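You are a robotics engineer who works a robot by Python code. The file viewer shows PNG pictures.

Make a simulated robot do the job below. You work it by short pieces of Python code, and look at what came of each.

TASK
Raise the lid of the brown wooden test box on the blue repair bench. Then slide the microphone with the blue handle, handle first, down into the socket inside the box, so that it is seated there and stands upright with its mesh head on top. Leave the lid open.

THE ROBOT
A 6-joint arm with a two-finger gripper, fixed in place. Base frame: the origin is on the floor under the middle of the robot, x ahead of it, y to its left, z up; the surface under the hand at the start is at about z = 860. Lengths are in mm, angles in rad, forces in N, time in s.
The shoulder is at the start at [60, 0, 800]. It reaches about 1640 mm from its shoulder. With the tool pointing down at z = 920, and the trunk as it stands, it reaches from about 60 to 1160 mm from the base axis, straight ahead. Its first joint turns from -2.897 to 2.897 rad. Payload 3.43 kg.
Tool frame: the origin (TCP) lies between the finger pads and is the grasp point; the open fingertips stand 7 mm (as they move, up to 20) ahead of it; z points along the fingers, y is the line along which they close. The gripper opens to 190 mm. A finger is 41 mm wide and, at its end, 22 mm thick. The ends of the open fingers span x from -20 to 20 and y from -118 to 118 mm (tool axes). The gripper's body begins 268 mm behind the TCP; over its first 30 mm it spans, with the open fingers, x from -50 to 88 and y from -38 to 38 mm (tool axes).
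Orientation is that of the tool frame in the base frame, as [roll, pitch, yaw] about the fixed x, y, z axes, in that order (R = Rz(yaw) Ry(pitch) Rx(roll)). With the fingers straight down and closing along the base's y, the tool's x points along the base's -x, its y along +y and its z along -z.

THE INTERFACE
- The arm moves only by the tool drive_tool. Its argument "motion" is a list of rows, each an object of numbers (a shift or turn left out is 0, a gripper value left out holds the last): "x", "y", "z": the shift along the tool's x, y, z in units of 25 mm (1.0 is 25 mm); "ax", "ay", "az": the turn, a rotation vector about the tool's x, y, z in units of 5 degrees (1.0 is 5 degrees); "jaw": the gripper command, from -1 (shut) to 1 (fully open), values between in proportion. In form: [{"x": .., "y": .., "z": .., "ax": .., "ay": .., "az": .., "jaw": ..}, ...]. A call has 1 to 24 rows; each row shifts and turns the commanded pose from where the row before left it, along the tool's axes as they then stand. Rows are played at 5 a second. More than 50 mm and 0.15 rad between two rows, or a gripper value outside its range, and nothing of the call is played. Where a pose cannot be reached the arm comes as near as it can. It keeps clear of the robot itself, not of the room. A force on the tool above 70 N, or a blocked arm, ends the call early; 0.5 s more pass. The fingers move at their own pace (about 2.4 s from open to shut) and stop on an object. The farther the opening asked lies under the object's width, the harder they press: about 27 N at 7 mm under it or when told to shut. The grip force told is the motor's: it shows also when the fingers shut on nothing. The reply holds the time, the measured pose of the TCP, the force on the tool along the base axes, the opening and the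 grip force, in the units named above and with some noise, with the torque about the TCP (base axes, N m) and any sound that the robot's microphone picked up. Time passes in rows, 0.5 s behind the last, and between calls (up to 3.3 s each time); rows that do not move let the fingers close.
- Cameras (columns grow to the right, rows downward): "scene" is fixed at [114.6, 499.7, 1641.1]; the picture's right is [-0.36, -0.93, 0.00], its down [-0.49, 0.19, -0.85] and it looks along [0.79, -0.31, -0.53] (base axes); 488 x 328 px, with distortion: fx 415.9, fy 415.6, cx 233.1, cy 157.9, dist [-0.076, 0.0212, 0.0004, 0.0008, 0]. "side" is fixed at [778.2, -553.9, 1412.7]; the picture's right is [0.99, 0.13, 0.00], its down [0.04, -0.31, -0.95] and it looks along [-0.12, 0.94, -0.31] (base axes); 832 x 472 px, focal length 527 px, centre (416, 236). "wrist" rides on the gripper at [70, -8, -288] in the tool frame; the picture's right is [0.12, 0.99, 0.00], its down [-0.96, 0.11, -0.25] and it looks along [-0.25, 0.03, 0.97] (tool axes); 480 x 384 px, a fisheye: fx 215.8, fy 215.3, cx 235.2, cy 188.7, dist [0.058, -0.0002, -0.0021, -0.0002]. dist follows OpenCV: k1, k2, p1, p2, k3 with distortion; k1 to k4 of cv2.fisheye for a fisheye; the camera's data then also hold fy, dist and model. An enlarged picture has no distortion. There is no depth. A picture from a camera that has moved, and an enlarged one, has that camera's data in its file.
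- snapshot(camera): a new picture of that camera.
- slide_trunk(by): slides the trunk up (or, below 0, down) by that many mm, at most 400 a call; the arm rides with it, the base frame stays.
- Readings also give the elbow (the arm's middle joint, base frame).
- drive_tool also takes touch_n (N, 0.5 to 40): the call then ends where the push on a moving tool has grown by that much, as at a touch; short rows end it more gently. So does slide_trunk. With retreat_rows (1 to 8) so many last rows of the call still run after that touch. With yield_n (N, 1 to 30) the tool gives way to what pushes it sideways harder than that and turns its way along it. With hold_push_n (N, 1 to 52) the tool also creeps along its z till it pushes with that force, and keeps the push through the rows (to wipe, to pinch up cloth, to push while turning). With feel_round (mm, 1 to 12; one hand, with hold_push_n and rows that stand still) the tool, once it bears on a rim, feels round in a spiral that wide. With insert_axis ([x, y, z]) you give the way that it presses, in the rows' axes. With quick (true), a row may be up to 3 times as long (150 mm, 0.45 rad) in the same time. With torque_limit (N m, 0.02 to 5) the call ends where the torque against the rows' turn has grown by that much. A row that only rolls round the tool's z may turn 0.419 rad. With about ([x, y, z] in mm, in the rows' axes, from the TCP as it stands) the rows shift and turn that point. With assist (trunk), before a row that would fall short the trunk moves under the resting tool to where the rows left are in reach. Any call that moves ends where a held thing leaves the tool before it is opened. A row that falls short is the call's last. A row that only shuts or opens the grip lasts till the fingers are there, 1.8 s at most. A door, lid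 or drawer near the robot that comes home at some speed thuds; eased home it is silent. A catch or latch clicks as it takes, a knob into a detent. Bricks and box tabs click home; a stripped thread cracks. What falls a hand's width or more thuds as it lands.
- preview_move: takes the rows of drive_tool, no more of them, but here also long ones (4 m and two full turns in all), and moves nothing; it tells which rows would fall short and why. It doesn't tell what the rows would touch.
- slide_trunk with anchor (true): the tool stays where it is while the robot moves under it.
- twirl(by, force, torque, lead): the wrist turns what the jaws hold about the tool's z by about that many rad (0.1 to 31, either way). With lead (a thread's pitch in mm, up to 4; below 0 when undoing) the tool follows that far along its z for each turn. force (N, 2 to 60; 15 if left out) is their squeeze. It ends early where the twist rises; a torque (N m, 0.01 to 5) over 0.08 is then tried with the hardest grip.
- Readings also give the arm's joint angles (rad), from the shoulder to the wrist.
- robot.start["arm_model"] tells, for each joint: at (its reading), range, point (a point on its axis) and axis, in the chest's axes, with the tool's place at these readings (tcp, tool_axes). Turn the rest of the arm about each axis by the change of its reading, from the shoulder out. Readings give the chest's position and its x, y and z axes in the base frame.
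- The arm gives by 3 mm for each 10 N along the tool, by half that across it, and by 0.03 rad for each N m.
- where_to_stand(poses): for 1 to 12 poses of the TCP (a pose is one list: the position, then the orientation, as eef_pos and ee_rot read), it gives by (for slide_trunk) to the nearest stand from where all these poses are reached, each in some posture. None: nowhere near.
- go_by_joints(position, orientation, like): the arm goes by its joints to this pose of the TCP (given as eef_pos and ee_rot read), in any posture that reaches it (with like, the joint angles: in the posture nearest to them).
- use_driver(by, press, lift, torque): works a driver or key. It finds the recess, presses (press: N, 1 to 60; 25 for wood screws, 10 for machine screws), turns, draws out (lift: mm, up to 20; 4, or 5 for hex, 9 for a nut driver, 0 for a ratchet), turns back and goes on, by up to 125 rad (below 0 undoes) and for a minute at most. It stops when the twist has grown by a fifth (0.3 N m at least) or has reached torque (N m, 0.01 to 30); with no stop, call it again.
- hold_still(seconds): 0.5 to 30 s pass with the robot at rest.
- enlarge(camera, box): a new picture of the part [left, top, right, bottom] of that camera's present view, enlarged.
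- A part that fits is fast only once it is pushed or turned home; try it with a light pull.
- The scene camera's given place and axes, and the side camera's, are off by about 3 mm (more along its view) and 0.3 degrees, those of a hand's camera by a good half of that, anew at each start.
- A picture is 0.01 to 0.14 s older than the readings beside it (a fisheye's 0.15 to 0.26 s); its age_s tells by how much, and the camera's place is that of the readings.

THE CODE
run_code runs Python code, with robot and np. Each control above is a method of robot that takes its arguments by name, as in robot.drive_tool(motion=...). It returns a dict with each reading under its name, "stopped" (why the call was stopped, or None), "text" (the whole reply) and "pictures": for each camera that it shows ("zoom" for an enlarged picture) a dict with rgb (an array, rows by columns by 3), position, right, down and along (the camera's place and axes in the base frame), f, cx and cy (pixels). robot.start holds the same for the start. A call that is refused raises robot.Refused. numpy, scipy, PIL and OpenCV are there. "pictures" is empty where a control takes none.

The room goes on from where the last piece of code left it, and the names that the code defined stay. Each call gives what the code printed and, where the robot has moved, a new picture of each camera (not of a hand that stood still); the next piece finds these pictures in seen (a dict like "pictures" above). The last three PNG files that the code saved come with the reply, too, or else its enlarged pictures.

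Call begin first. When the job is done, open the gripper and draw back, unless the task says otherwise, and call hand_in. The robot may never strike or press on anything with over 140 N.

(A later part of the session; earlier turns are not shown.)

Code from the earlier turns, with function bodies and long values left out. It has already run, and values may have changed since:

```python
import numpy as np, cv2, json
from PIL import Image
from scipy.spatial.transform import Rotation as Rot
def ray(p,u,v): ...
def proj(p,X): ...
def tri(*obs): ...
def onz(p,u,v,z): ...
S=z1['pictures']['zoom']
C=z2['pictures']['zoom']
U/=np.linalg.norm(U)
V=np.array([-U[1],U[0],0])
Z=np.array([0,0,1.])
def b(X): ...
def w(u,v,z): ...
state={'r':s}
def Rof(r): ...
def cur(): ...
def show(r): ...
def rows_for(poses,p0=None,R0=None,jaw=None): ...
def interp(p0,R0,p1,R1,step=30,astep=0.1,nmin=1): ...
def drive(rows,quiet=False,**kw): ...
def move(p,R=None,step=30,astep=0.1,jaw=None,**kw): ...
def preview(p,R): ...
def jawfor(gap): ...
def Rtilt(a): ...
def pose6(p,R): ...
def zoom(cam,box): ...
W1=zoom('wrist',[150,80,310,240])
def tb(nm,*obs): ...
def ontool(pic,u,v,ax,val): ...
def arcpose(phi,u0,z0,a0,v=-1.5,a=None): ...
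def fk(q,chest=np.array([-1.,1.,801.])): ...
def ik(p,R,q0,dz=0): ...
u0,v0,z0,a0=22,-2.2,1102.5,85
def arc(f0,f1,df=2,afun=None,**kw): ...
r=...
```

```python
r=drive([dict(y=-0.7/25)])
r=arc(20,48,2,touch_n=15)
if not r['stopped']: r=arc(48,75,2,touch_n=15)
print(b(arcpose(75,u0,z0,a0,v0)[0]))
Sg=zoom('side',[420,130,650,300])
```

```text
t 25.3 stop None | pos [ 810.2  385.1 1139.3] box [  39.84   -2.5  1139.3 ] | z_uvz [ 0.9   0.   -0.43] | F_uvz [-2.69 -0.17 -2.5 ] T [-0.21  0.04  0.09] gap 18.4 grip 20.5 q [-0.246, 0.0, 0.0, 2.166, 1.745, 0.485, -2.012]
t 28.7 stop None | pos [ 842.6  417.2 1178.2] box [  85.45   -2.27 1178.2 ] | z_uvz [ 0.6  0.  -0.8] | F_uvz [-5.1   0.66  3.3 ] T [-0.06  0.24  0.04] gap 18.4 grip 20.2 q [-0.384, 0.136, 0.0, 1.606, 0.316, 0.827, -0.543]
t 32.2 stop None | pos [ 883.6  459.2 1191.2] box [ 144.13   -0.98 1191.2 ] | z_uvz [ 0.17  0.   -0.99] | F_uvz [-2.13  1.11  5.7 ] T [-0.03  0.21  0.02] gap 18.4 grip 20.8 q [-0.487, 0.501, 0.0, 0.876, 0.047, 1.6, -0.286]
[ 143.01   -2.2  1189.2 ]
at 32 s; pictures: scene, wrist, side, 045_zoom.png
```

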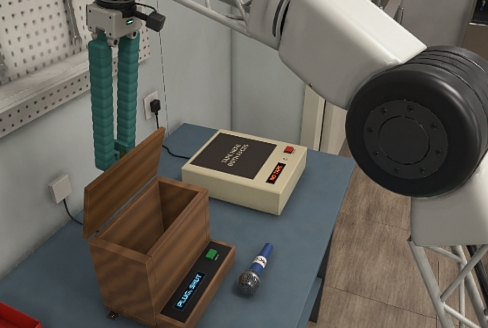

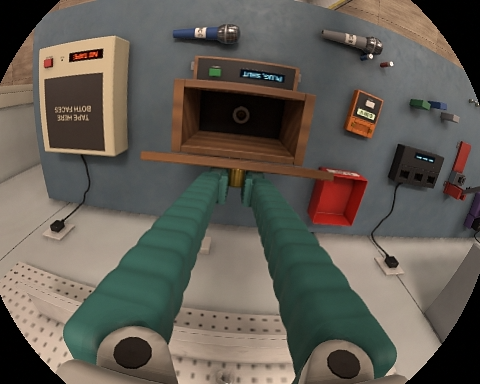

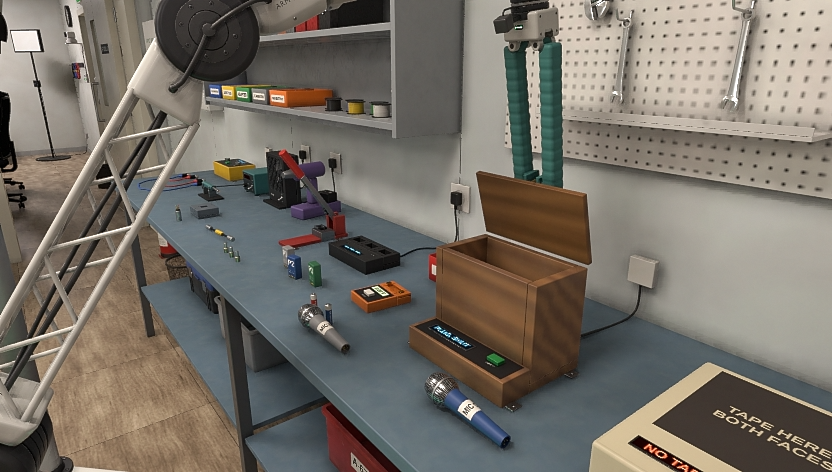

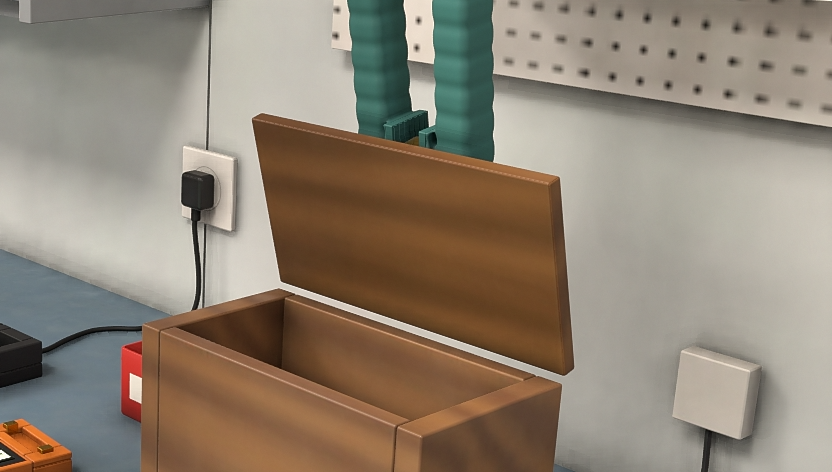

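```python
Wk1=zoom('wrist',[205,80,275,150])
Hu,Hz=140.,1069.
pc,Rc=cur()
P0,_=arcpose(0,18,1093,85,v0)
off=Rtilt(85).T@(w(u0,v0,z0)-P0)
def pose2(f):
    a=max(85-f,4.5);P,R=arcpose(f,18,1093,85,v0,a=a);return P+R@off,R
def arc2(f0,f1,df=1.5,**kw):
    n=int(np.ceil(abs(f1-f0)/df));fs=np.linspace(f0,f1,n+1)
    P=[pose2(f) for f in fs]
    rows=rows_for(P[1:],*P[0])
    print(robot.preview_move(motion=rows)['text'])
    return drive(rows+[dict()]*2,**kw)
r=drive([dict(z=-1.2/25,jaw=jawfor(13.5))])
r=arc2(75,92,touch_n=10)
print(b(pose2(92)[0]))
Sg=zoom('side',[420,130,650,300]);Wg=zoom('wrist',[190,140,290,230]);Cg=zoom('scene',[60,110,220,260])
```

```text
t 32.8 stop None | pos [ 883.9  459.5 1191.2] box [ 144.55   -0.97 1191.2 ] | z_uvz [ 0.17  0.   -0.99] | F_uvz [-1.85  0.97  3.7 ] T [-0.08  0.13 -0.05] gap 18.4 grip 16.0 q [-0.489, 0.504, 0.0, 0.871, 0.047, 1.606, -0.286]
every row is in reach
t 35.8 stop None | pos [ 909.6  484.9 1186.8] box [ 180.68   -0.83 1186.8 ] | z_uvz [ 0.07 -0.   -1.  ] | F_uvz [-3.11 -0.6   3.9 ] T [-0.    0.17  0.02] gap 18.4 grip 16.1 q [-0.51, 0.693, 0.0, 0.513, 0.019, 1.869, -0.264]
[ 178.27   -2.2  1187.71]
at 36 s; pictures: scene, wrist, side, 051_zoom.png, 052_zoom.png, 053_zoom.png
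```

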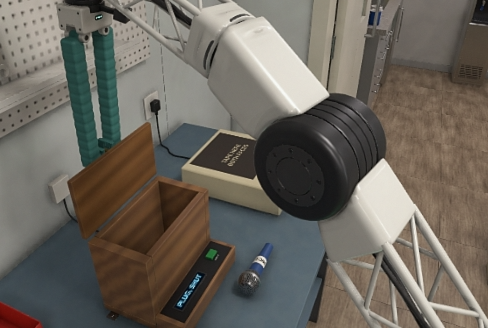

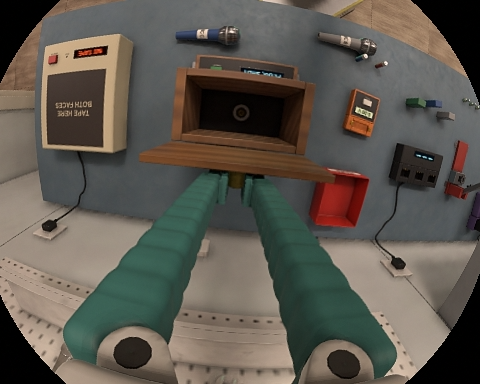

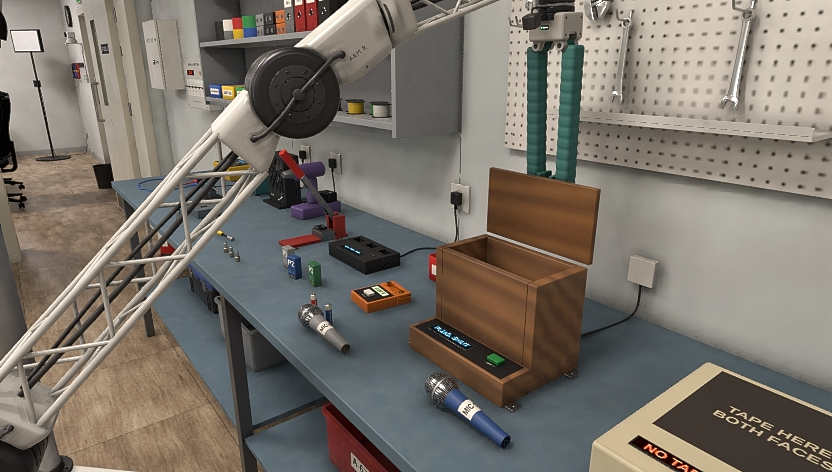

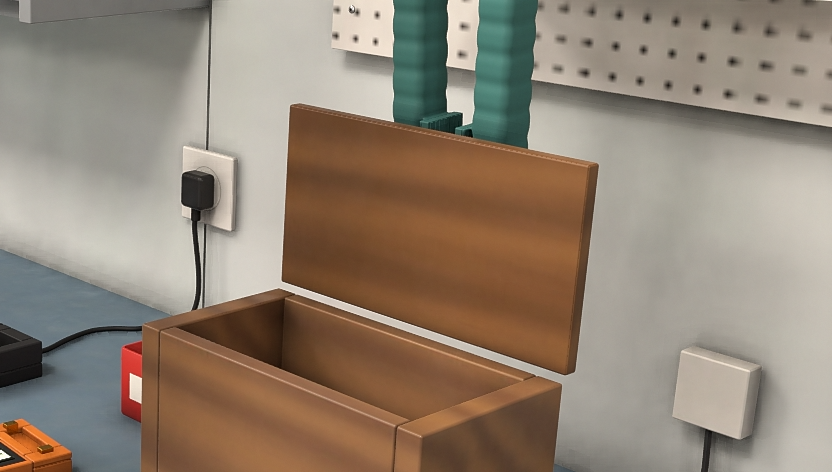

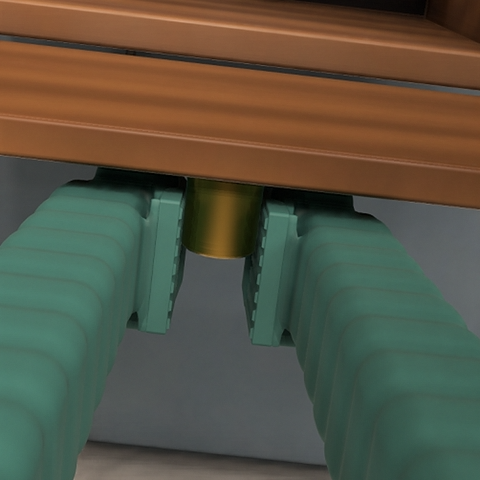

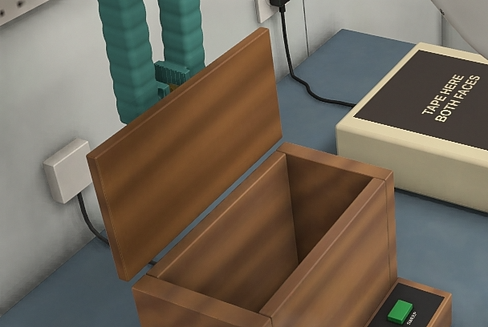

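```python
tb('lid top R',(Sg,590,164),(Cg,262,28));tb('lid bot R',(Sg,567,374),(Cg,282,140))
tb('lid top L',(Sg,290,105),(Cg,96,158))
r=arc2(92,104,1,touch_n=4)
print(b(pose2(104)[0]))
Sg=zoom('side',[420,130,650,300]);Wg=zoom('wrist',[190,140,290,230]);Cg=zoom('scene',[60,110,220,260])
```

```text
lid top R [ 976.33  373.52 1207.92] box [ 150.36 -127.08 1207.92] [0.24 0.24]
lid bot R [ 973.47  367.64 1067.36] box [ 144.2  -129.27 1067.36] [3.02 3.02]
lid top L [ 791.16  550.96 1207.46] box [ 142.36  129.26 1207.46] [0.58 0.58]
every row is in reach
t 38.8 stop stopped in row 12: the force on the tool changed by as much as was asked; the commanded pose now lies on the row's line, as far along as the tool got | pos [ 922.6  498.8 1180.4] box [ 199.7   -0.  1180.4] | z_uvz [ 0.07  0.   -1.  ] | F_uvz [-1.33 -1.22  3.2 ] T [-0.06  0.12  0.09] gap 18.4 grip 15.8 q [-0.517, 0.754, 0.0, 0.401, 0.021, 1.918, -0.257]
[ 202.83   -2.2  1179.19]
at 39 s; pictures: scene, wrist, side, 057_zoom.png, 058_zoom.png, 059_zoom.png
```

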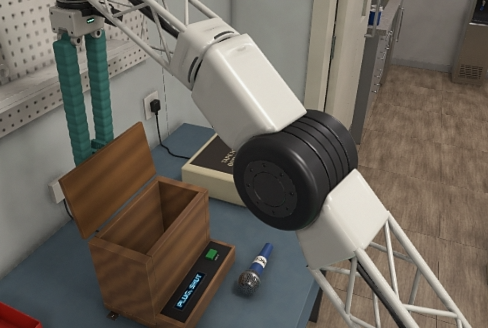

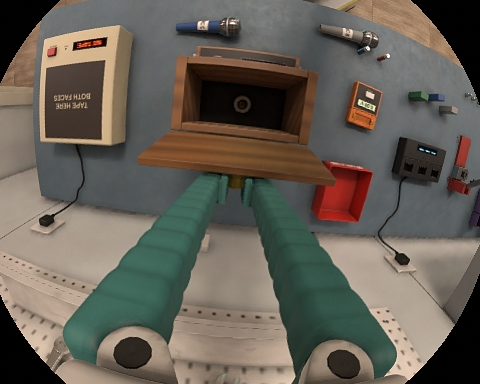

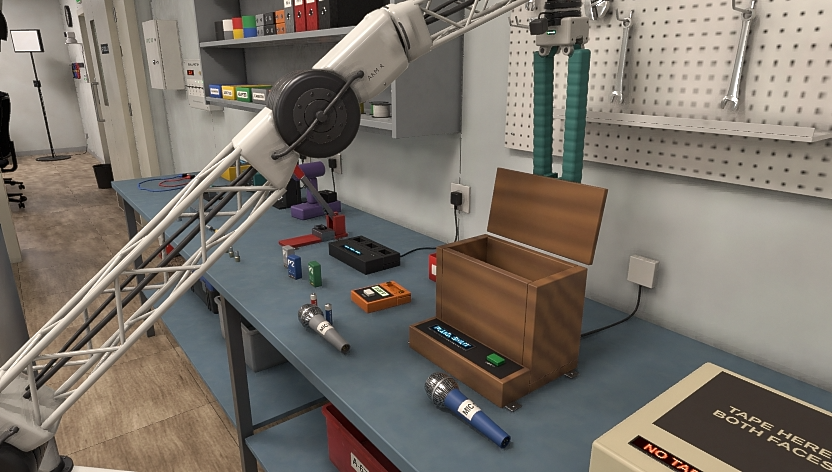

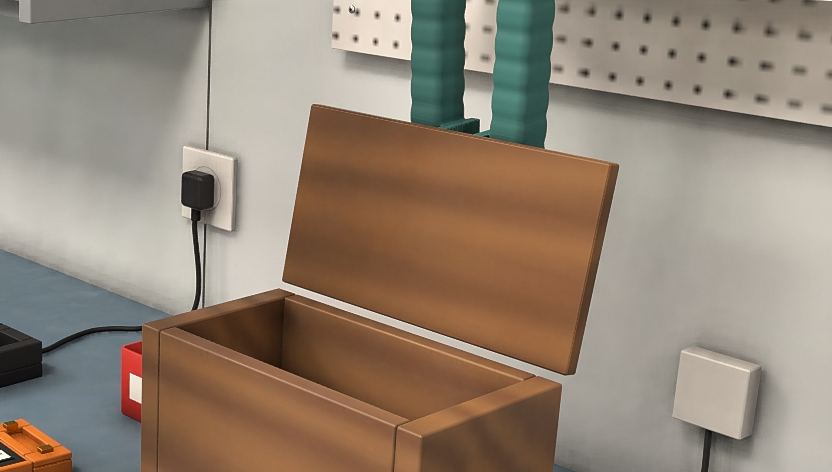

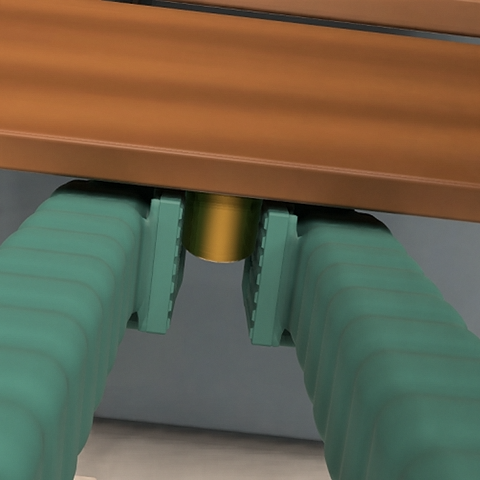

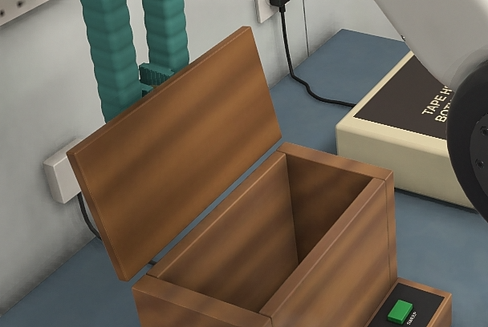

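```python
X=tb('lid top R',(Sg,611,164),(Cg,244,27));X2=tb('lid top L',(Sg,312,105),(Cg,77,151))
r=robot.hold_still(seconds=1);state['r']=r;show(r)
r=arc2(102,104,1,touch_n=6)
r=robot.hold_still(seconds=1);state['r']=r;show(r)
Sg=zoom('side',[420,130,650,300]);Wg=zoom('wrist',[190,140,290,230])
```

```text
lid top R [ 992.67  390.06 1204.55] box [ 173.61 -126.71 1204.55] [0.35 0.35]
lid top L [ 808.43  565.38 1205.99] box [ 164.78  127.47 1205.99] [0.35 0.35]
t 39.8 stop None | pos [ 922.6  498.8 1180.4] box [ 199.7   -0.  1180.4] | z_uvz [ 0.07  0.   -1.  ] | F_uvz [-0.84 -1.    3.  ] T [0.19 0.02 0.15] gap 18.4 grip 15.4 q [-0.515, 0.752, 0.0, 0.403, 0.021, 1.916, -0.258]
every row is in reach
t 40.7 stop stopped in row 2: the force on the tool changed by as much as was asked; the commanded pose now lies on the row's line, as far along as the tool got | pos [ 922.6  498.8 1180.4] box [ 199.7   -0.  1180.4] | z_uvz [ 0.07  0.   -1.  ] | F_uvz [-3.38 -1.87  3.6 ] T [-0.19  0.14  0.01] gap 18.4 grip 16.2 q [-0.515, 0.752, 0.0, 0.403, 0.021, 1.916, -0.258]
t 41.7 stop None | pos [ 922.6  498.8 1180.4] box [ 199.7   -0.  1180.4] | z_uvz [ 0.07  0.   -1.  ] | F_uvz [-4.9   2.14  1.  ] T [0.13 0.06 0.08] gap 18.4 grip 16.4 q [-0.515, 0.752, 0.0, 0.403, 0.021, 1.915, -0.258]
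at 42 s; pictures: scene, wrist, side, 065_zoom.png, 066_zoom.png
```

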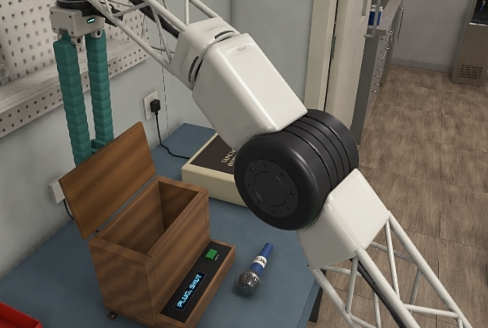

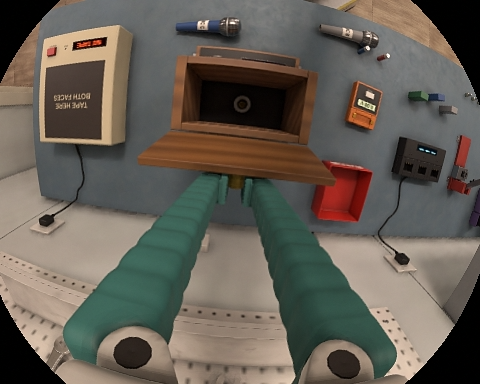

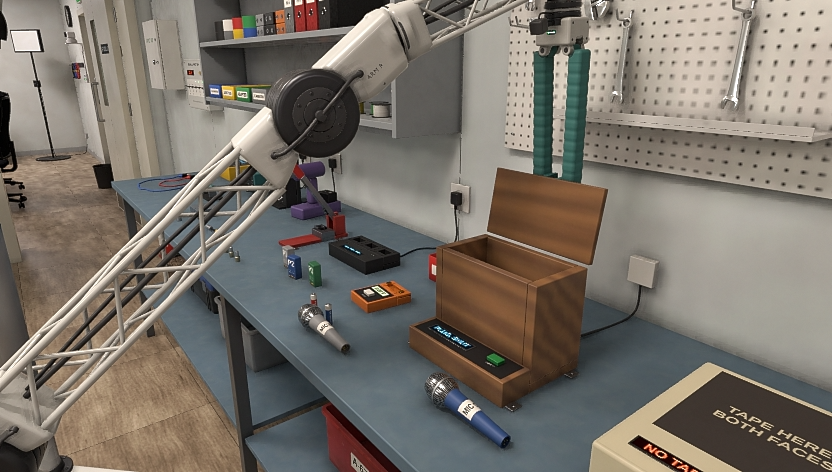

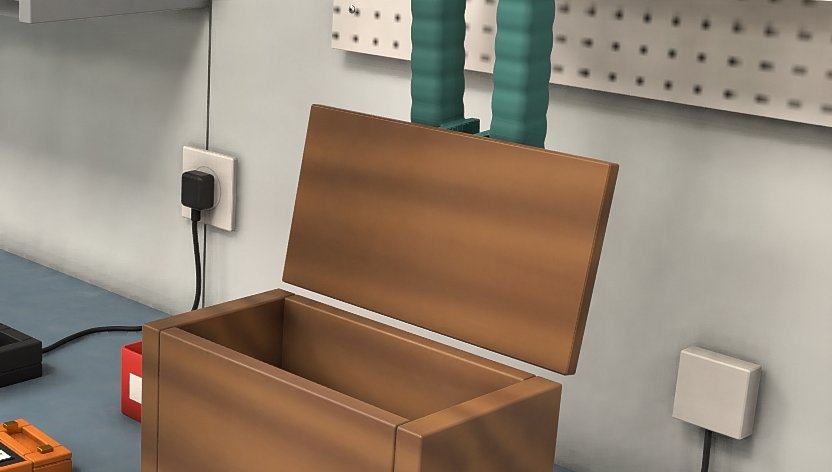

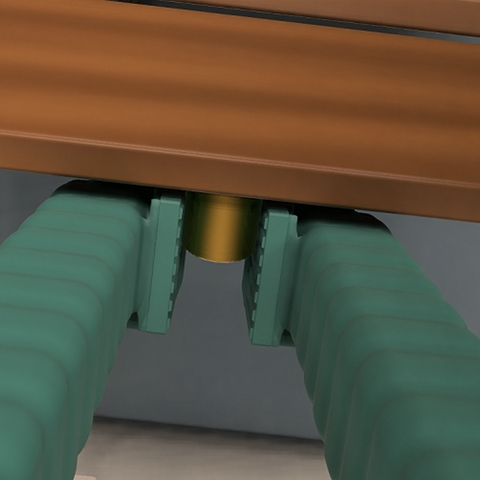

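```python
Wk2=zoom('wrist',[207,69,277,139])
r=drive([dict(jaw=jawfor(50))]+[dict()]*3)
wp=[(w(218,0,1181),Rtilt(7)),(w(226,0,1215),Rtilt(14)),(w(220,0,1262),Rtilt(22)),(w(120,0,1275),Rtilt(15))]
for x in wp: print(ik(*x,state['r']['joint angles'],56))
p0,R0=cur();allp=[];pp,RR=p0,R0
for x in wp:
    allp+=interp(pp,RR,*x,15,0.05);pp,RR=x
t=robot.preview_move(motion=rows_for(allp))['text'];print(t)
if t.startswith('every'):
    r=drive(rows_for(allp),touch_n=8)
```

```text
t 43.3 stop None | pos [ 924.5  499.  1178.8] box [ 201.19   -1.19 1178.8 ] | z_uvz [ 0.07  0.   -1.  ] | F_uvz [-0.    0.14  0.3 ] T [-0.01  0.01  0.03] gap 49.5 grip 0.1 q [-0.515, 0.756, 0.0, 0.396, 0.021, 1.918, -0.258]
(array([-0.51,  0.74,  0.  ,  0.42,  0.03,  1.86, -0.25]), np.float64(3.2081674793416896e-13))
(array([-0.5 ,  0.64,  0.  ,  0.58,  0.07,  1.69, -0.26]), np.float64(1.6193145234603427e-13))
(array([-0.48,  0.52,  0.  ,  0.75,  0.11,  1.51, -0.28]), np.float64(7.692439351532552e-12))
(array([-0.47,  0.44,  0.  ,  0.83,  0.08,  1.62, -0.3 ]), np.float64(5.861498586463819e-12))
every row is in reach
t 51.9 stop None | pos [ 864.3  444.3 1275.9] box [ 119.91    1.89 1275.9 ] | z_uvz [ 0.26 -0.   -0.96] | F_uvz [0.7  0.43 0.1 ] T [-0.08 -0.02 -0.06] gap 49.5 grip 0.1 q [-0.468, 0.428, 0.0, 0.85, 0.079, 1.609, -0.29]
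at 52 s; pictures: scene, wrist, side, 068_zoom.png
```

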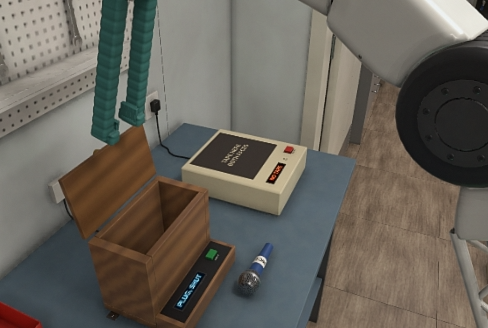

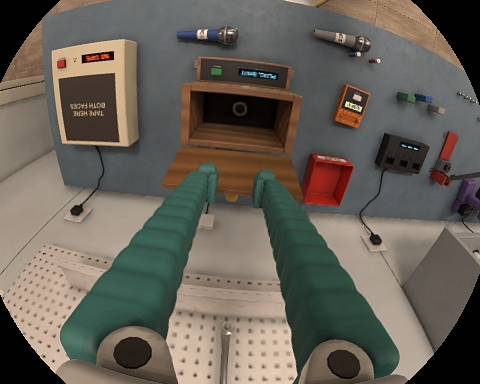

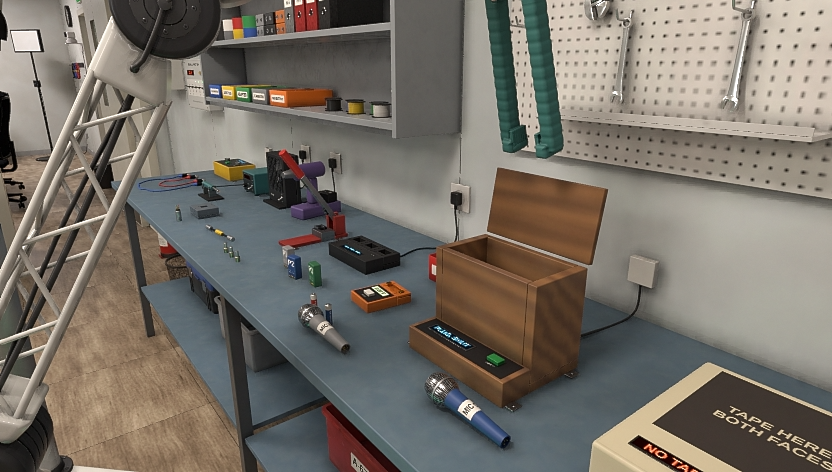

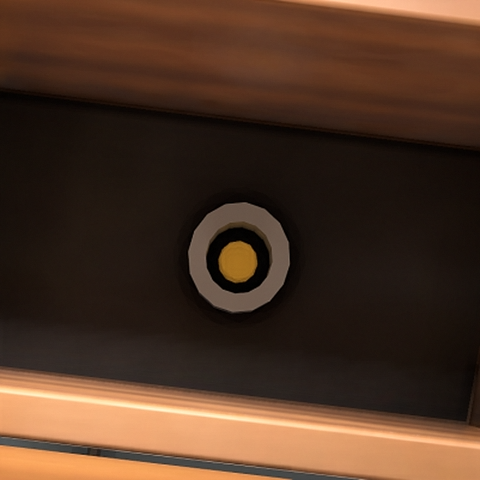

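```python
def Rdir(zdir,xhint):
    z=np.array(zdir,float);z/=np.linalg.norm(z);x=np.array(xhint,float);x=x-z*(x@z);x/=np.linalg.norm(x);return np.column_stack([x,np.cross(z,x),z])
def zoomat(cam,X,half,asp=1):
    pic=robot.snapshot(camera=cam)['pictures'][cam];c=proj(pic,X)
    return zoom(cam,[int(round(c[0]-half*asp)),int(round(c[1]-half)),int(round(c[0]+half*asp)),int(round(c[1]+half))])
def settle(t=0.5):
    r=robot.hold_still(seconds=t);state['r']=r;show(r);return r
print(b(onz(Wk2,239,257,900)))
r=move(w(60,0,1260),Rdir(-Z,V),step=20,astep=0.1)
views=[]
for v_,z_ in [(-70,1115),(-190,1115),(60,1115)]:
    r=move(w(62,v_,z_),Rdir(-Z,V),step=20);settle()
    zz=zoomat('wrist',w(69,0,890),25);views.append((zz,state['r']))
```

```text
[ 70.32  -0.86 900.  ]
t 55.6 stop None | pos [ 824.4  400.  1259.7] box [  60.41   -1.81 1259.7 ] | z_uvz [-0. -0. -1.] | F_uvz [ 1.14 -1.12 -0.3 ] T [-0.01  0.01 -0.01] gap 49.5 grip 0.0 q [-0.482, 0.536, 0.0, 0.661, -0.003, 1.944, 1.274]
t 57.7 stop None | pos [ 873.3  351.2 1116.5] box [  61.16  -70.89 1116.5 ] | z_uvz [-0.  0. -1.] | F_uvz [0.28 0.71 0.5 ] T [-0.01 -0.01  0.03] gap 49.5 grip 0.0 q [-0.405, 0.492, 0.0, 1.033, 0.003, 1.618, 1.199]
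t 58.2 stop None | pos [ 873.3  351.4 1116.5] box [  61.3   -70.74 1116.5 ] | z_uvz [ 0.  0. -1.] | F_uvz [-1.06  0.2   0.7 ] T [ 0.03  0.   -0.03] gap 49.5 grip 0.1 q [-0.407, 0.49, 0.0, 1.037, 0.002, 1.614, 1.199]
t 59.9 stop None | pos [ 953.6  266.6 1112.3] box [  59.28 -187.51 1112.3 ] | z_uvz [ 0.    0.01 -1.  ] | F_uvz [ 0.07 -0.21 -0.2 ] T [ 0.04 -0.02  0.04] gap 49.5 grip 0.1 q [-0.288, 0.583, 0.0, 0.878, 0.005, 1.682, 1.08]
t 60.4 stop None | pos [ 953.5  266.8 1112.2] box [  59.35 -187.3  1112.2 ] | z_uvz [ 0.  0. -1.] | F_uvz [-0.56 -0.29  0.7 ] T [ 0.    0.   -0.01] gap 49.5 grip 0.1 q [-0.29, 0.581, 0.0, 0.88, 0.002, 1.681, 1.082]
t 63.5 stop None | pos [ 786.6  447.3 1117.2] box [  66.53   58.43 1117.2 ] | z_uvz [ 0. -0. -1.] | F_uvz [-0.14 -0.14  0.  ] T [ 0.02 -0.02  0.02] gap 49.5 grip 0.0 q [-0.552, 0.431, 0.0, 1.134, -0.002, 1.573, 1.353]
t 64.0 stop None | pos [ 786.7  447.5 1116.8] box [  66.74   58.5  1116.8 ] | z_uvz [ 0.  0. -1.] | F_uvz [-0.14 -0.43  0.2 ] T [-0.03  0.01  0.03] gap 49.5 grip 0.1 q [-0.55, 0.433, 0.0, 1.134, 0.002, 1.574, 1.351]
at 64 s; pictures: scene, wrist, side, 077_zoom.png, 081_zoom.png, 085_zoom.png
```

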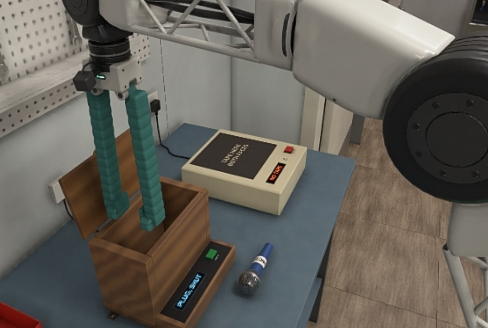

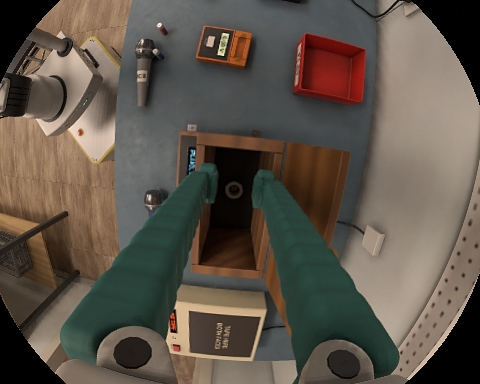

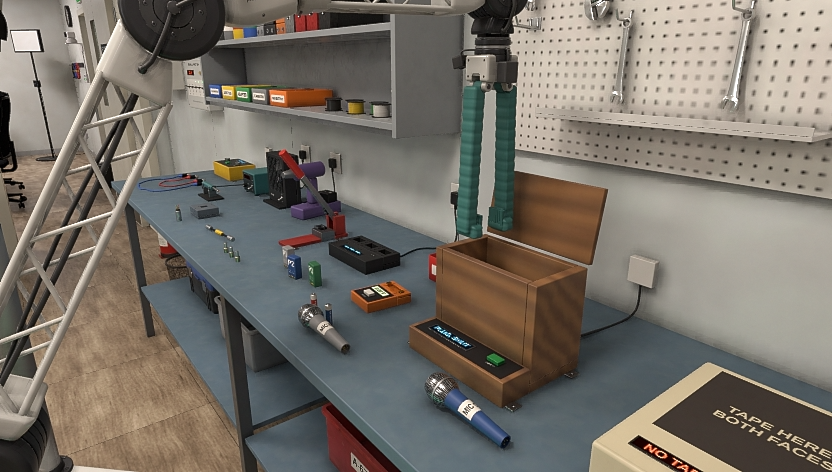

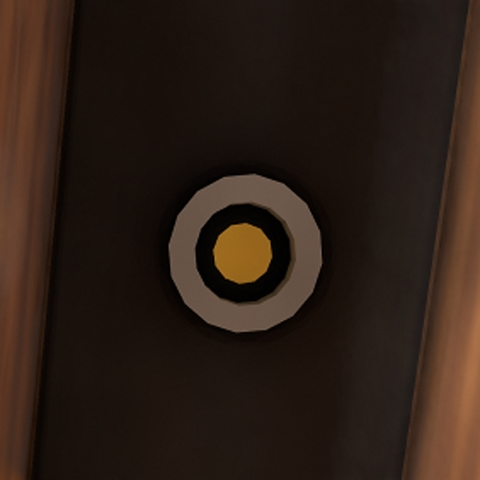

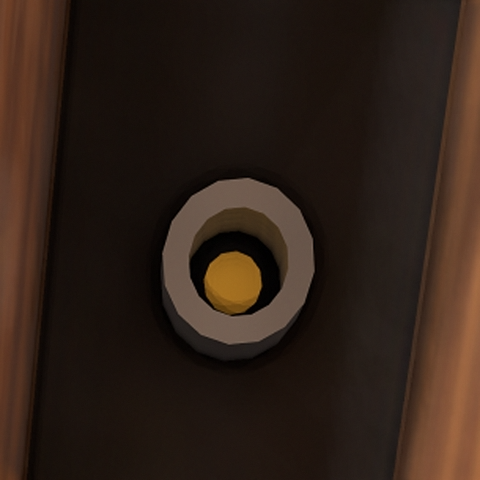

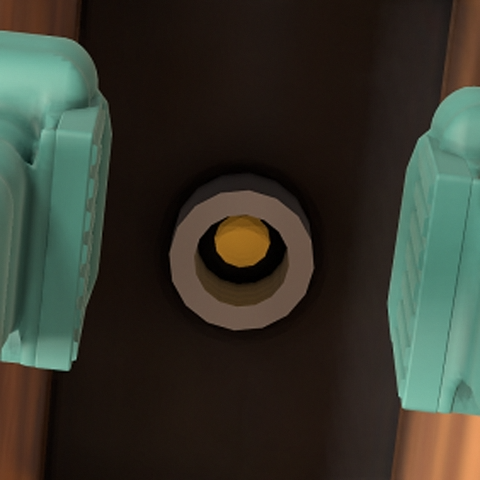

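```python
A_,B_,C_=[v[0] for v in views]
SK=tb('socket top',(A_,245.3,253),(B_,238.3,261),(C_,241.5,260))
SK2=tb('socket top +',(A_,245.3,253),(B_,238.3,261),(C_,241.5,260),(Wk2,239,257.5))
tb('gold',(A_,242.5,253),(B_,233.5,279),(C_,242.5,240))
z=SK[2]
for nm,pa,pb in [('outer',(168,253),(323,253)),('inner',(195,253),(295,253)),('outer',(245,174),(245,332)),('inner',(245,203),(245,304))]:
    print(nm,np.linalg.norm(onz(A_,*pa,z)-onz(A_,*pb,z)))
print(b(onz(A_,245.3,253,z)),b(onz(Wk2,239,257.5,z)))
for uv in [(287,293),(525,377),(393,421),(175,328),(143,326),(420,435),(561,383)]: print(uv,b(onz(Sg,*uv,1066)))
Image.fromarray(Wk1['rgb']).save('k1.png')
Sm=zoom('side',[410,360,530,460]);Cm=zoom('scene',[220,235,300,305])
```

```text
socket top [831.92 406.07 899.97] box [ 70.03  -2.73 899.97] [0.51 0.42 0.3 ]
socket top + [831.66 406.5  899.97] box [ 70.15  -2.25 899.97] [0.26 0.77 0.77 1.46]
gold [831.89 406.28 877.25] box [ 70.15  -2.57 877.25] [0.29 0.41 0.17]
outer 42.338749167891194
inner 27.315322043800727
outer 41.9182581294467
inner 26.79766338558116
[ 69.89  -2.24 899.97] [ 70.5   -0.83 899.97]
(287, 293) [ 130.14  111.09 1066.  ]
(525, 377) [ 127.92 -111.09 1066.  ]
(393, 421) [   2.94 -108.87 1066.  ]
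(175, 328) [   8.38  100.92 1066.  ]
(143, 326) [  -7.16  118.13 1066.  ]
(420, 435) [  -0.48 -132.88 1066.  ]
(561, 383) [ 137.59 -131.84 1066.  ]
at 64 s; pictures: k1.png
```

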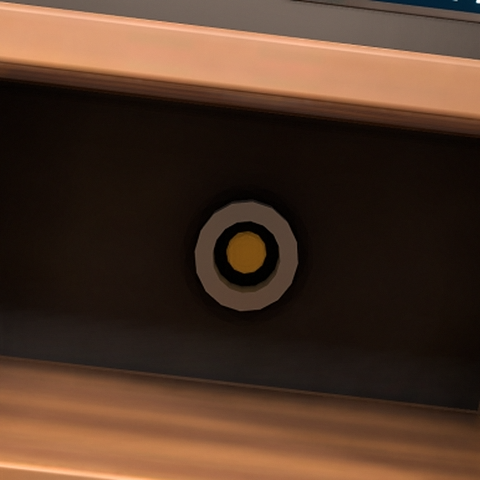

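```python
def goto(p,R,step=20,astep=0.08,n=2,tol=0.8,**kw):
    r=move(p,R,step,astep,quiet=True,**kw)
    for i in range(n):
        if r['stopped']: break
        r=robot.hold_still(seconds=0.5);state['r']=r
        pc,Rc=cur();ea=np.linalg.norm(Rot.from_matrix(Rc.T@R).as_rotvec())
        if np.linalg.norm(pc-p)<tol and ea<0.004: break
        r=drive(rows_for([(np.array(p,float),R)])+[dict()]*2,quiet=True,**kw)
    show(r);return r
r=move(w(-140,-60,1130),Rdir(-Z,V),step=20,jaw=jawfor(110))
r=goto(w(-150,-140,1000),Rdir(-Z,V))
M1=zoomat('wrist',w(-136,-118,880),58)
Sm=zoom('side',[410,360,530,460])
```

```text
t 67.1 stop None | pos [ 721.3  217.6 1130.9] box [-140.91  -59.88 1130.9 ] | z_uvz [-0.   -0.01 -1.  ] | F_uvz [0.07 0.21 0.7 ] T [-0.05 -0.06 -0.01] gap 109.6 grip 0.0 q [-0.319, 0.19, 0.0, 1.471, -0.003, 1.478, 1.112]
t 71.8 stop None | pos [ 769.6  153.4 1000.2] box [-151.36 -139.53 1000.2 ] | z_uvz [ 0.01  0.   -1.  ] | F_uvz [-0.36  0.35 -0.2 ] T [0.01 0.01 0.01] gap 109.6 grip 0.0 q [-0.211, 0.253, 0.0, 1.641, 0.003, 1.243, 1.004]
at 72 s; pictures: scene, wrist, side, 096_zoom.png, 097_zoom.png
```

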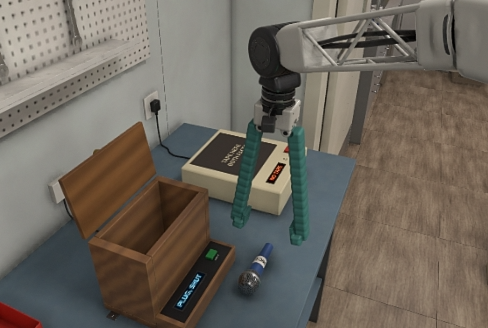

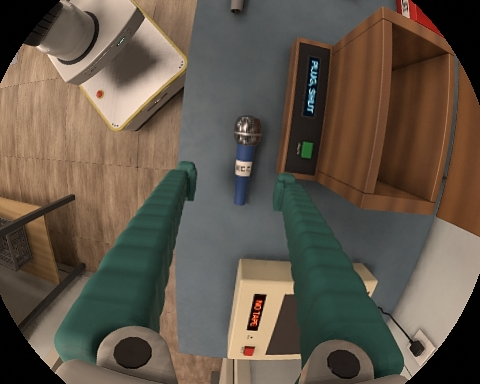

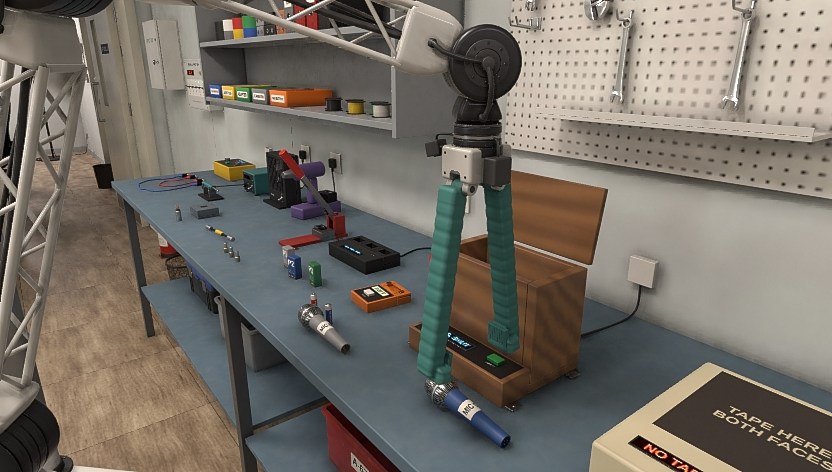

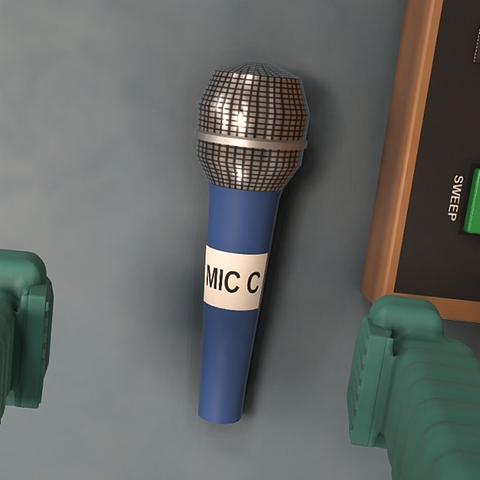

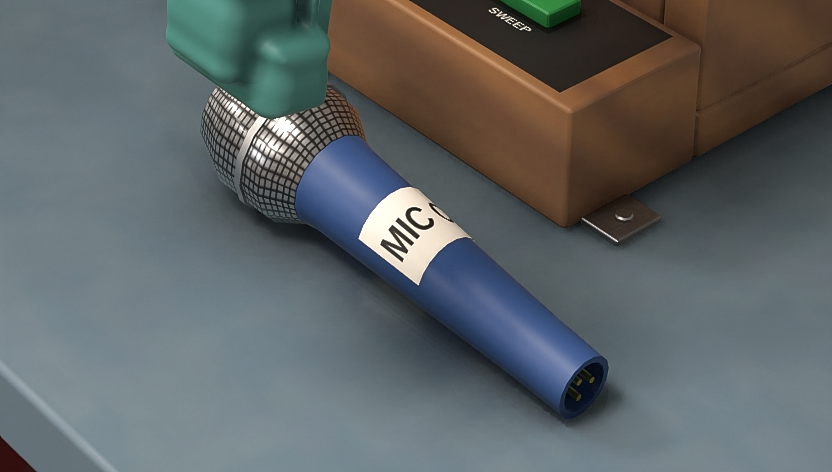

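```python
TL=tb('tail',(M1,220,416),(Sm,583,387),(W1,69,77),(S,408,438))
def wid(pa,pb,z):
    a_,b_=onz(M1,*pa,z),onz(M1,*pb,z);print(b((a_+b_)/2),round(np.linalg.norm(a_-b_),1))
wid((198,412),(243,417),872)
wid((203,304),(261,311),877)
wid((206,248),(270,255),879)
wid((209,184),(283,192),882)
wid((195,132),(308,144),885)
wid((198,98),(310,110),886)
wid((216,71),(301,80),887)
print('top',b(onz(M1,260,63,887)))
tb('head',(M1,253,126),(W1,218,88),(S,291,344),(C,361,241))
print('console edge',b(onz(M1,360,292,905)),b(onz(M1,403,0,905)))
tb('console corner',(Sm,568,113),(M1,374,303))
tb('console foot',(Sm,622,242),(S,421,384))
print(b(onz(Sm,566,228,860)))
q=state['r']['joint angles']
for el in (35,38,42):
    e=np.radians(el);R=Rdir(-V*np.cos(e)-Z*np.sin(e),-Z);print(el,ik(w(-138,-58,890),R,[-0.7,0.2,0,1.5,-1,1.2,1.2],56))
for th in (28,33,38):
    R=Rtilt(th)@np.diag([-1,-1,1]);
    for z_ in (1030,1250): print(th,z_,ik(w(70,-2,z_),R,[-0.4,0.2,0,1.5,0.3,1.2,2.6],56))
```

```text
tail [828.73 118.78 872.59] box [-133.38 -205.65  872.59] [1.28 1.35 1.18 0.91]
[-131.9  -205.15  872.  ] 23.7
[-133.69 -147.05  877.  ] 29.2
[-134.54 -118.7   879.  ] 31.5
[-134.95  -87.89  882.  ] 35.5
[-135.65  -64.79  885.  ] 53.0
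[-136.64  -49.67  886.  ] 51.9
[-136.39  -37.16  887.  ] 39.0
top [-136.49  -31.74  887.  ]
head [722.05 222.17 882.65] box [-137.17  -57.14  882.65] [2.68 2.17 1.79 2.9 ]
console edge [ -77.53 -127.32  905.  ] [-80.61  -0.83 905.  ]
console corner [822.47 215.89 908.02] box [ -69.86 -131.92  908.02] [1.24 1.24]
console foot [ 778.2 -553.9 1412.7] box [-640.38 -650.62 1412.7 ] [0. 0.]
[ -66.81 -132.97  860.  ]
35 (array([-0.83,  0.34,  0.  ,  2.15, -1.14,  1.12,  2.41]), np.float64(1.7537440644362914e-13))
38 (array([-0.81,  0.32,  0.  ,  2.14, -1.09,  1.09,  2.35]), np.float64(1.3769934488854861e-11))
42 (array([-0.78,  0.3 ,  0.  ,  2.12, -1.03,  1.05,  2.27]), np.float64(2.7807767418210626e-12))
28 1030 (array([-0.4 ,  0.21,  0.  ,  1.74,  0.25,  0.75,  2.62]), np.float64(4.769280335659185e-12))
28 1250 (array([-0.4 ,  0.19,  0.  ,  1.33,  0.19,  1.17,  2.73]), np.float64(7.461309284573628e-13))
33 1030 (array([-0.38,  0.18,  0.  ,  1.82,  0.36,  0.64,  2.52]), np.float64(5.283935095287918e-13))
33 1250 (array([-0.38,  0.14,  0.  ,  1.43,  0.24,  1.04,  2.68]), np.float64(2.7577170819217157e-12))
38 1030 (array([-0.37,  0.15,  0.  ,  1.89,  0.51,  0.53,  2.37]), np.float64(3.4077827483740994e-13))
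38 1250 (array([-0.37,  0.1 ,  0.  ,  1.52,  0.31,  0.92,  2.62]), np.float64(1.1974931468198725e-11))
at 72 s; pictures: none, as the robot has not moved
```

```python
mh=-V+0.027*U;mh/=np.linalg.norm(mh)
e=np.radians(35);Rg=Rdir(mh*np.cos(e)-Z*np.sin(e),-Z)
HC=w(-136.4,-58,885.5)
Pg=HC+3*Rg[:,2]-5*Rg[:,0]
print(b(Pg),Rg)
pre=Pg+45*Z-25*Rg[:,2]-3*U
preview(pre+40*Z,Rg)
r=move(pre+40*Z,Rg,step=15,astep=0.07,jaw=jawfor(66))
r=goto(pre,Rg,step=10)
Wp=zoom('wrist',[175,110,305,240]);Sp=zoom('side',[380,330,520,440]);Cp=zoom('scene',[190,220,300,320])
```

```text
[-136.26  -63.32  887.88] [[-0.41  0.69  0.59]
 [ 0.4   0.72 -0.57]
 [-0.82  0.   -0.57]]
every row is in reach
t 75.2 stop None | pos [713.  230.8 986.4] box [-137.59  -44.64  986.4 ] | z_uvz [ 0.02 -0.82 -0.57] | F_uvz [ 0.85 -0.13 -0.4 ] T [-0.04  0.04 -0.03] gap 65.3 grip 0.0 q [-0.852, 0.236, 0.0, 2.077, -1.065, 1.21, 2.234]
t 78.9 stop None | pos [711.5 230.5 946.4] box [-138.87  -43.8   946.4 ] | z_uvz [ 0.02 -0.82 -0.58] | F_uvz [ 0.64 -0.35 -0.3 ] T [ 0.01 -0.01 -0.02] gap 65.3 grip 0.1 q [-0.852, 0.271, 0.0, 2.122, -1.094, 1.164, 2.306]
at 79 s; pictures: scene, wrist, side, 106_zoom.png, 107_zoom.png, 108_zoom.png
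```

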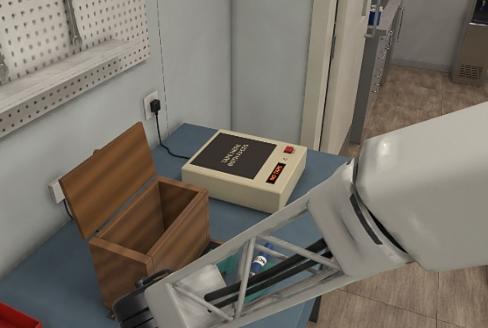

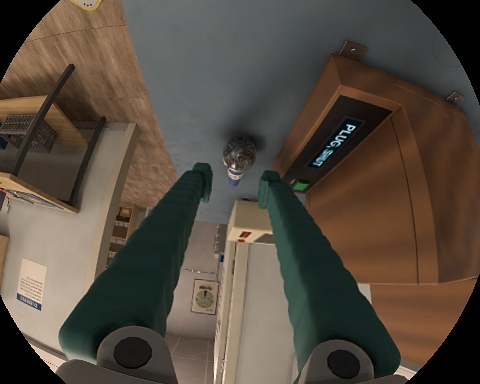

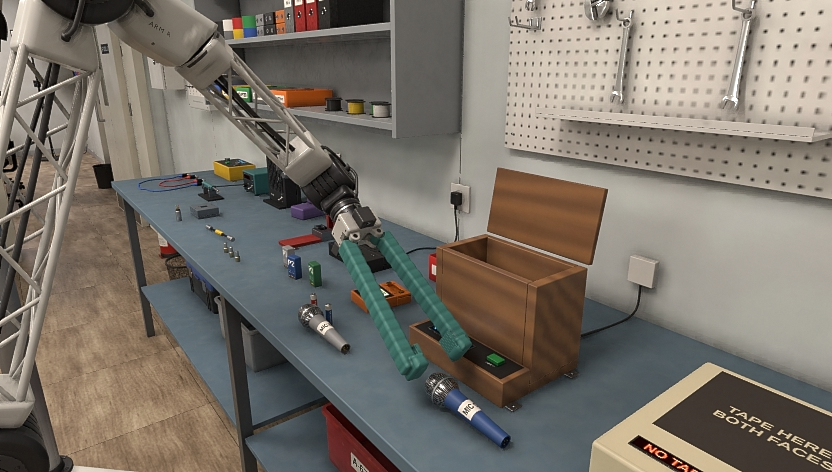

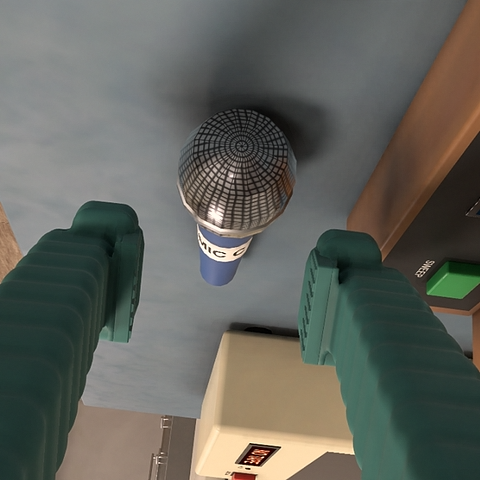

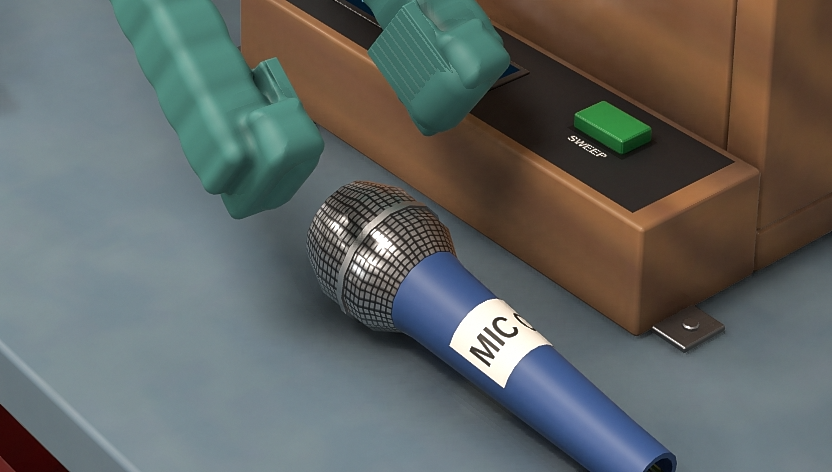

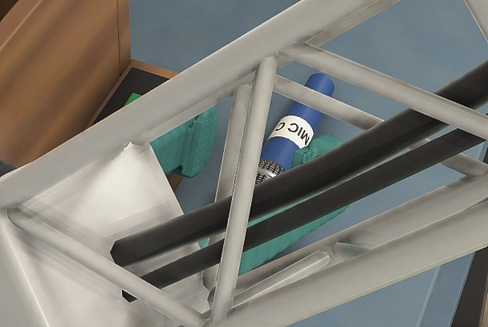

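```python
p,R=cur()
X=tb('head',(Wp,237,173),(M1,253,126),(Sp,381,256))
tb('pole',(Wp,243,146),(M1,260,64))
print('head in tool',R.T@(X-p))
for uv in [(143,258),(129,341),(309,262),(305,362),(44,235),(420,285)]: print(uv,ontool(Wp,*uv,2,-28 if uv[1]>300 else 0))
print('console',b(onz(Wp,347,222,860)),b(onz(Wp,468,0,860)))
Pd=Pg-2.5*U+3*Z
r=move(Pd+25*Z,Rg,step=5,touch_n=4)
if not r['stopped']: r=move(Pd,Rg,step=3,touch_n=3)
Wp=zoom('wrist',[175,110,305,240]);Sp=zoom('side',[380,330,520,440])
```

```text
head [723.36 221.31 884.43] box [-136.84  -58.67  884.43] [1.17 1.32 0.65]
pole [704.42 239.89 886.4 ] box [-137.36  -32.14  886.4 ] [0.96 0.96]
head in tool [42.06  1.9  47.88]
(143, 258) [  9.74 -33.18   0.  ]
(129, 341) [-15.38 -33.15 -28.  ]
(309, 262) [15.87 31.5   0.  ]
(305, 362) [-15.78  31.45 -28.  ]
(44, 235) [ 14.23 -72.12   0.  ]
(420, 285) [11.91 76.42  0.  ]
console [ -68.83 -136.01  860.  ] [-71.73  36.63 860.  ]
t 81.1 stop None | pos [725.5 214.6 915.6] box [-140.01  -64.96  915.6 ] | z_uvz [ 0.03 -0.82 -0.57] | F_uvz [ 0.71 -0.13  0.4 ] T [0.03 0.01 0.02] gap 65.3 grip 0.1 q [-0.822, 0.3, 0.0, 2.162, -1.152, 1.117, 2.375]
t 83.4 stop None | pos [725.2 219.  890.9] box [-137.14  -61.61  890.9 ] | z_uvz [ 0.02 -0.82 -0.58] | F_uvz [-0.01  0.99 -0.8 ] T [-0.01 -0.01  0.  ] gap 65.3 grip 0.1 q [-0.824, 0.332, 0.0, 2.171, -1.157, 1.101, 2.414]
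at 83 s; pictures: scene, wrist, side, 112_zoom.png, 113_zoom.png
```

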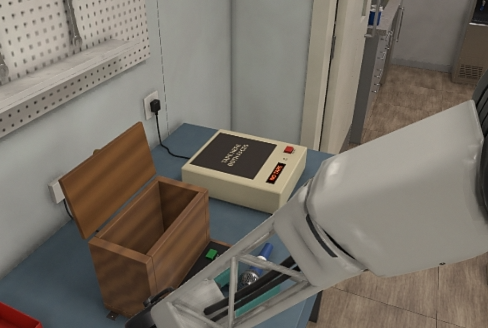

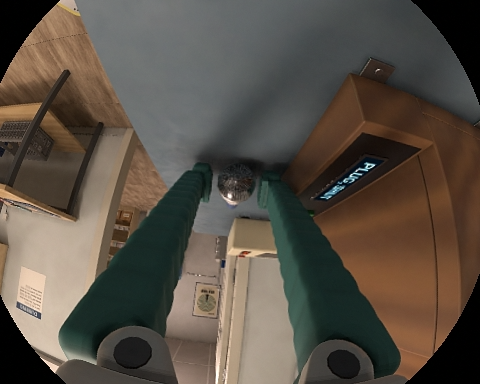

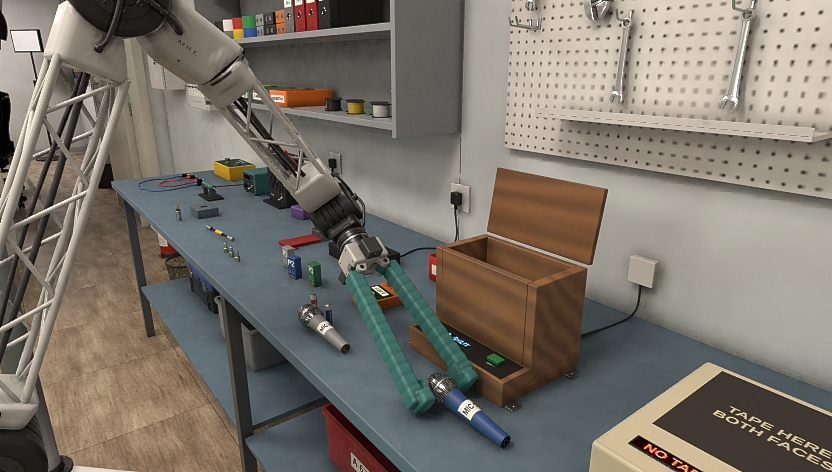

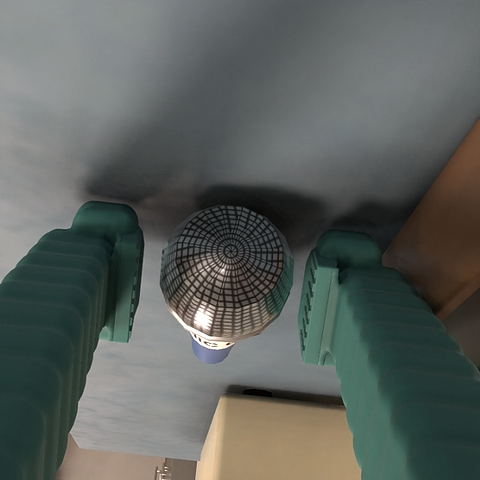

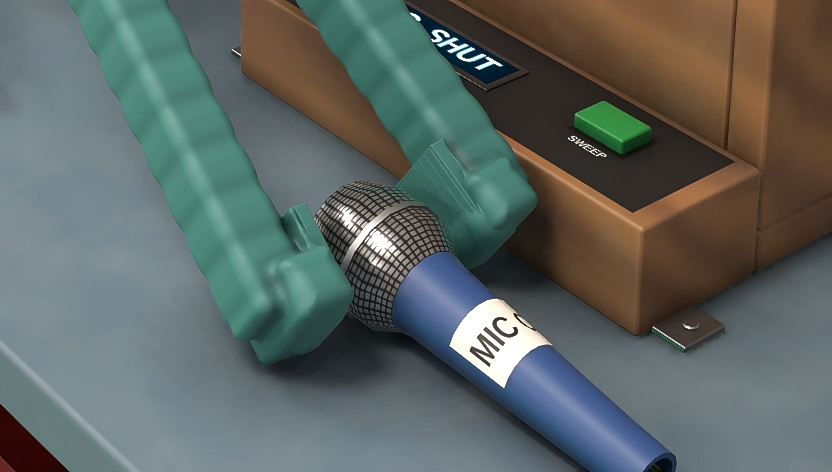

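```python
p,R=cur()
r=move(p+3.5*mh-3.5*Z,R,step=1,touch_n=2.5)
if r['stopped']: r=move(cur()[0]+1*Z)
r=drive([dict(jaw=jawfor(55))]+[dict()]*2)
r=drive([dict(jaw=-1)]+[dict()]*4)
Wp=zoom('wrist',[175,110,305,240]);Sp=zoom('side',[380,330,520,440])
```

```text
t 84.9 stop None | pos [727.6 215.5 887.6] box [-137.88  -65.79  887.6 ] | z_uvz [ 0.02 -0.81 -0.58] | F_uvz [ 0.08 -0.92 -0.2 ] T [-0.02  0.01  0.03] gap 65.3 grip 0.1 q [-0.817, 0.335, 0.0, 2.173, -1.164, 1.096, 2.419]
t 86.1 stop None | pos [727.8 215.8 887.3] box [-137.52  -65.71  887.3 ] | z_uvz [ 0.02 -0.82 -0.57] | F_uvz [1.2  0.65 0.7 ] T [ 0.01 -0.01  0.  ] gap 54.4 grip 0.0 q [-0.819, 0.339, 0.0, 2.171, -1.162, 1.1, 2.416]
t 87.9 stop None | pos [727.  215.3 886.6] box [-138.45  -65.51  886.6 ] | z_uvz [ 0.02 -0.82 -0.58] | F_uvz [-0.78  0.2   0.9 ] T [ 0.02  0.01 -0.01] gap 49.8 grip 25.9 q [-0.819, 0.339, 0.0, 2.171, -1.161, 1.1, 2.414]
at 88 s; pictures: scene, wrist, side, 118_zoom.png, 119_zoom.png
```

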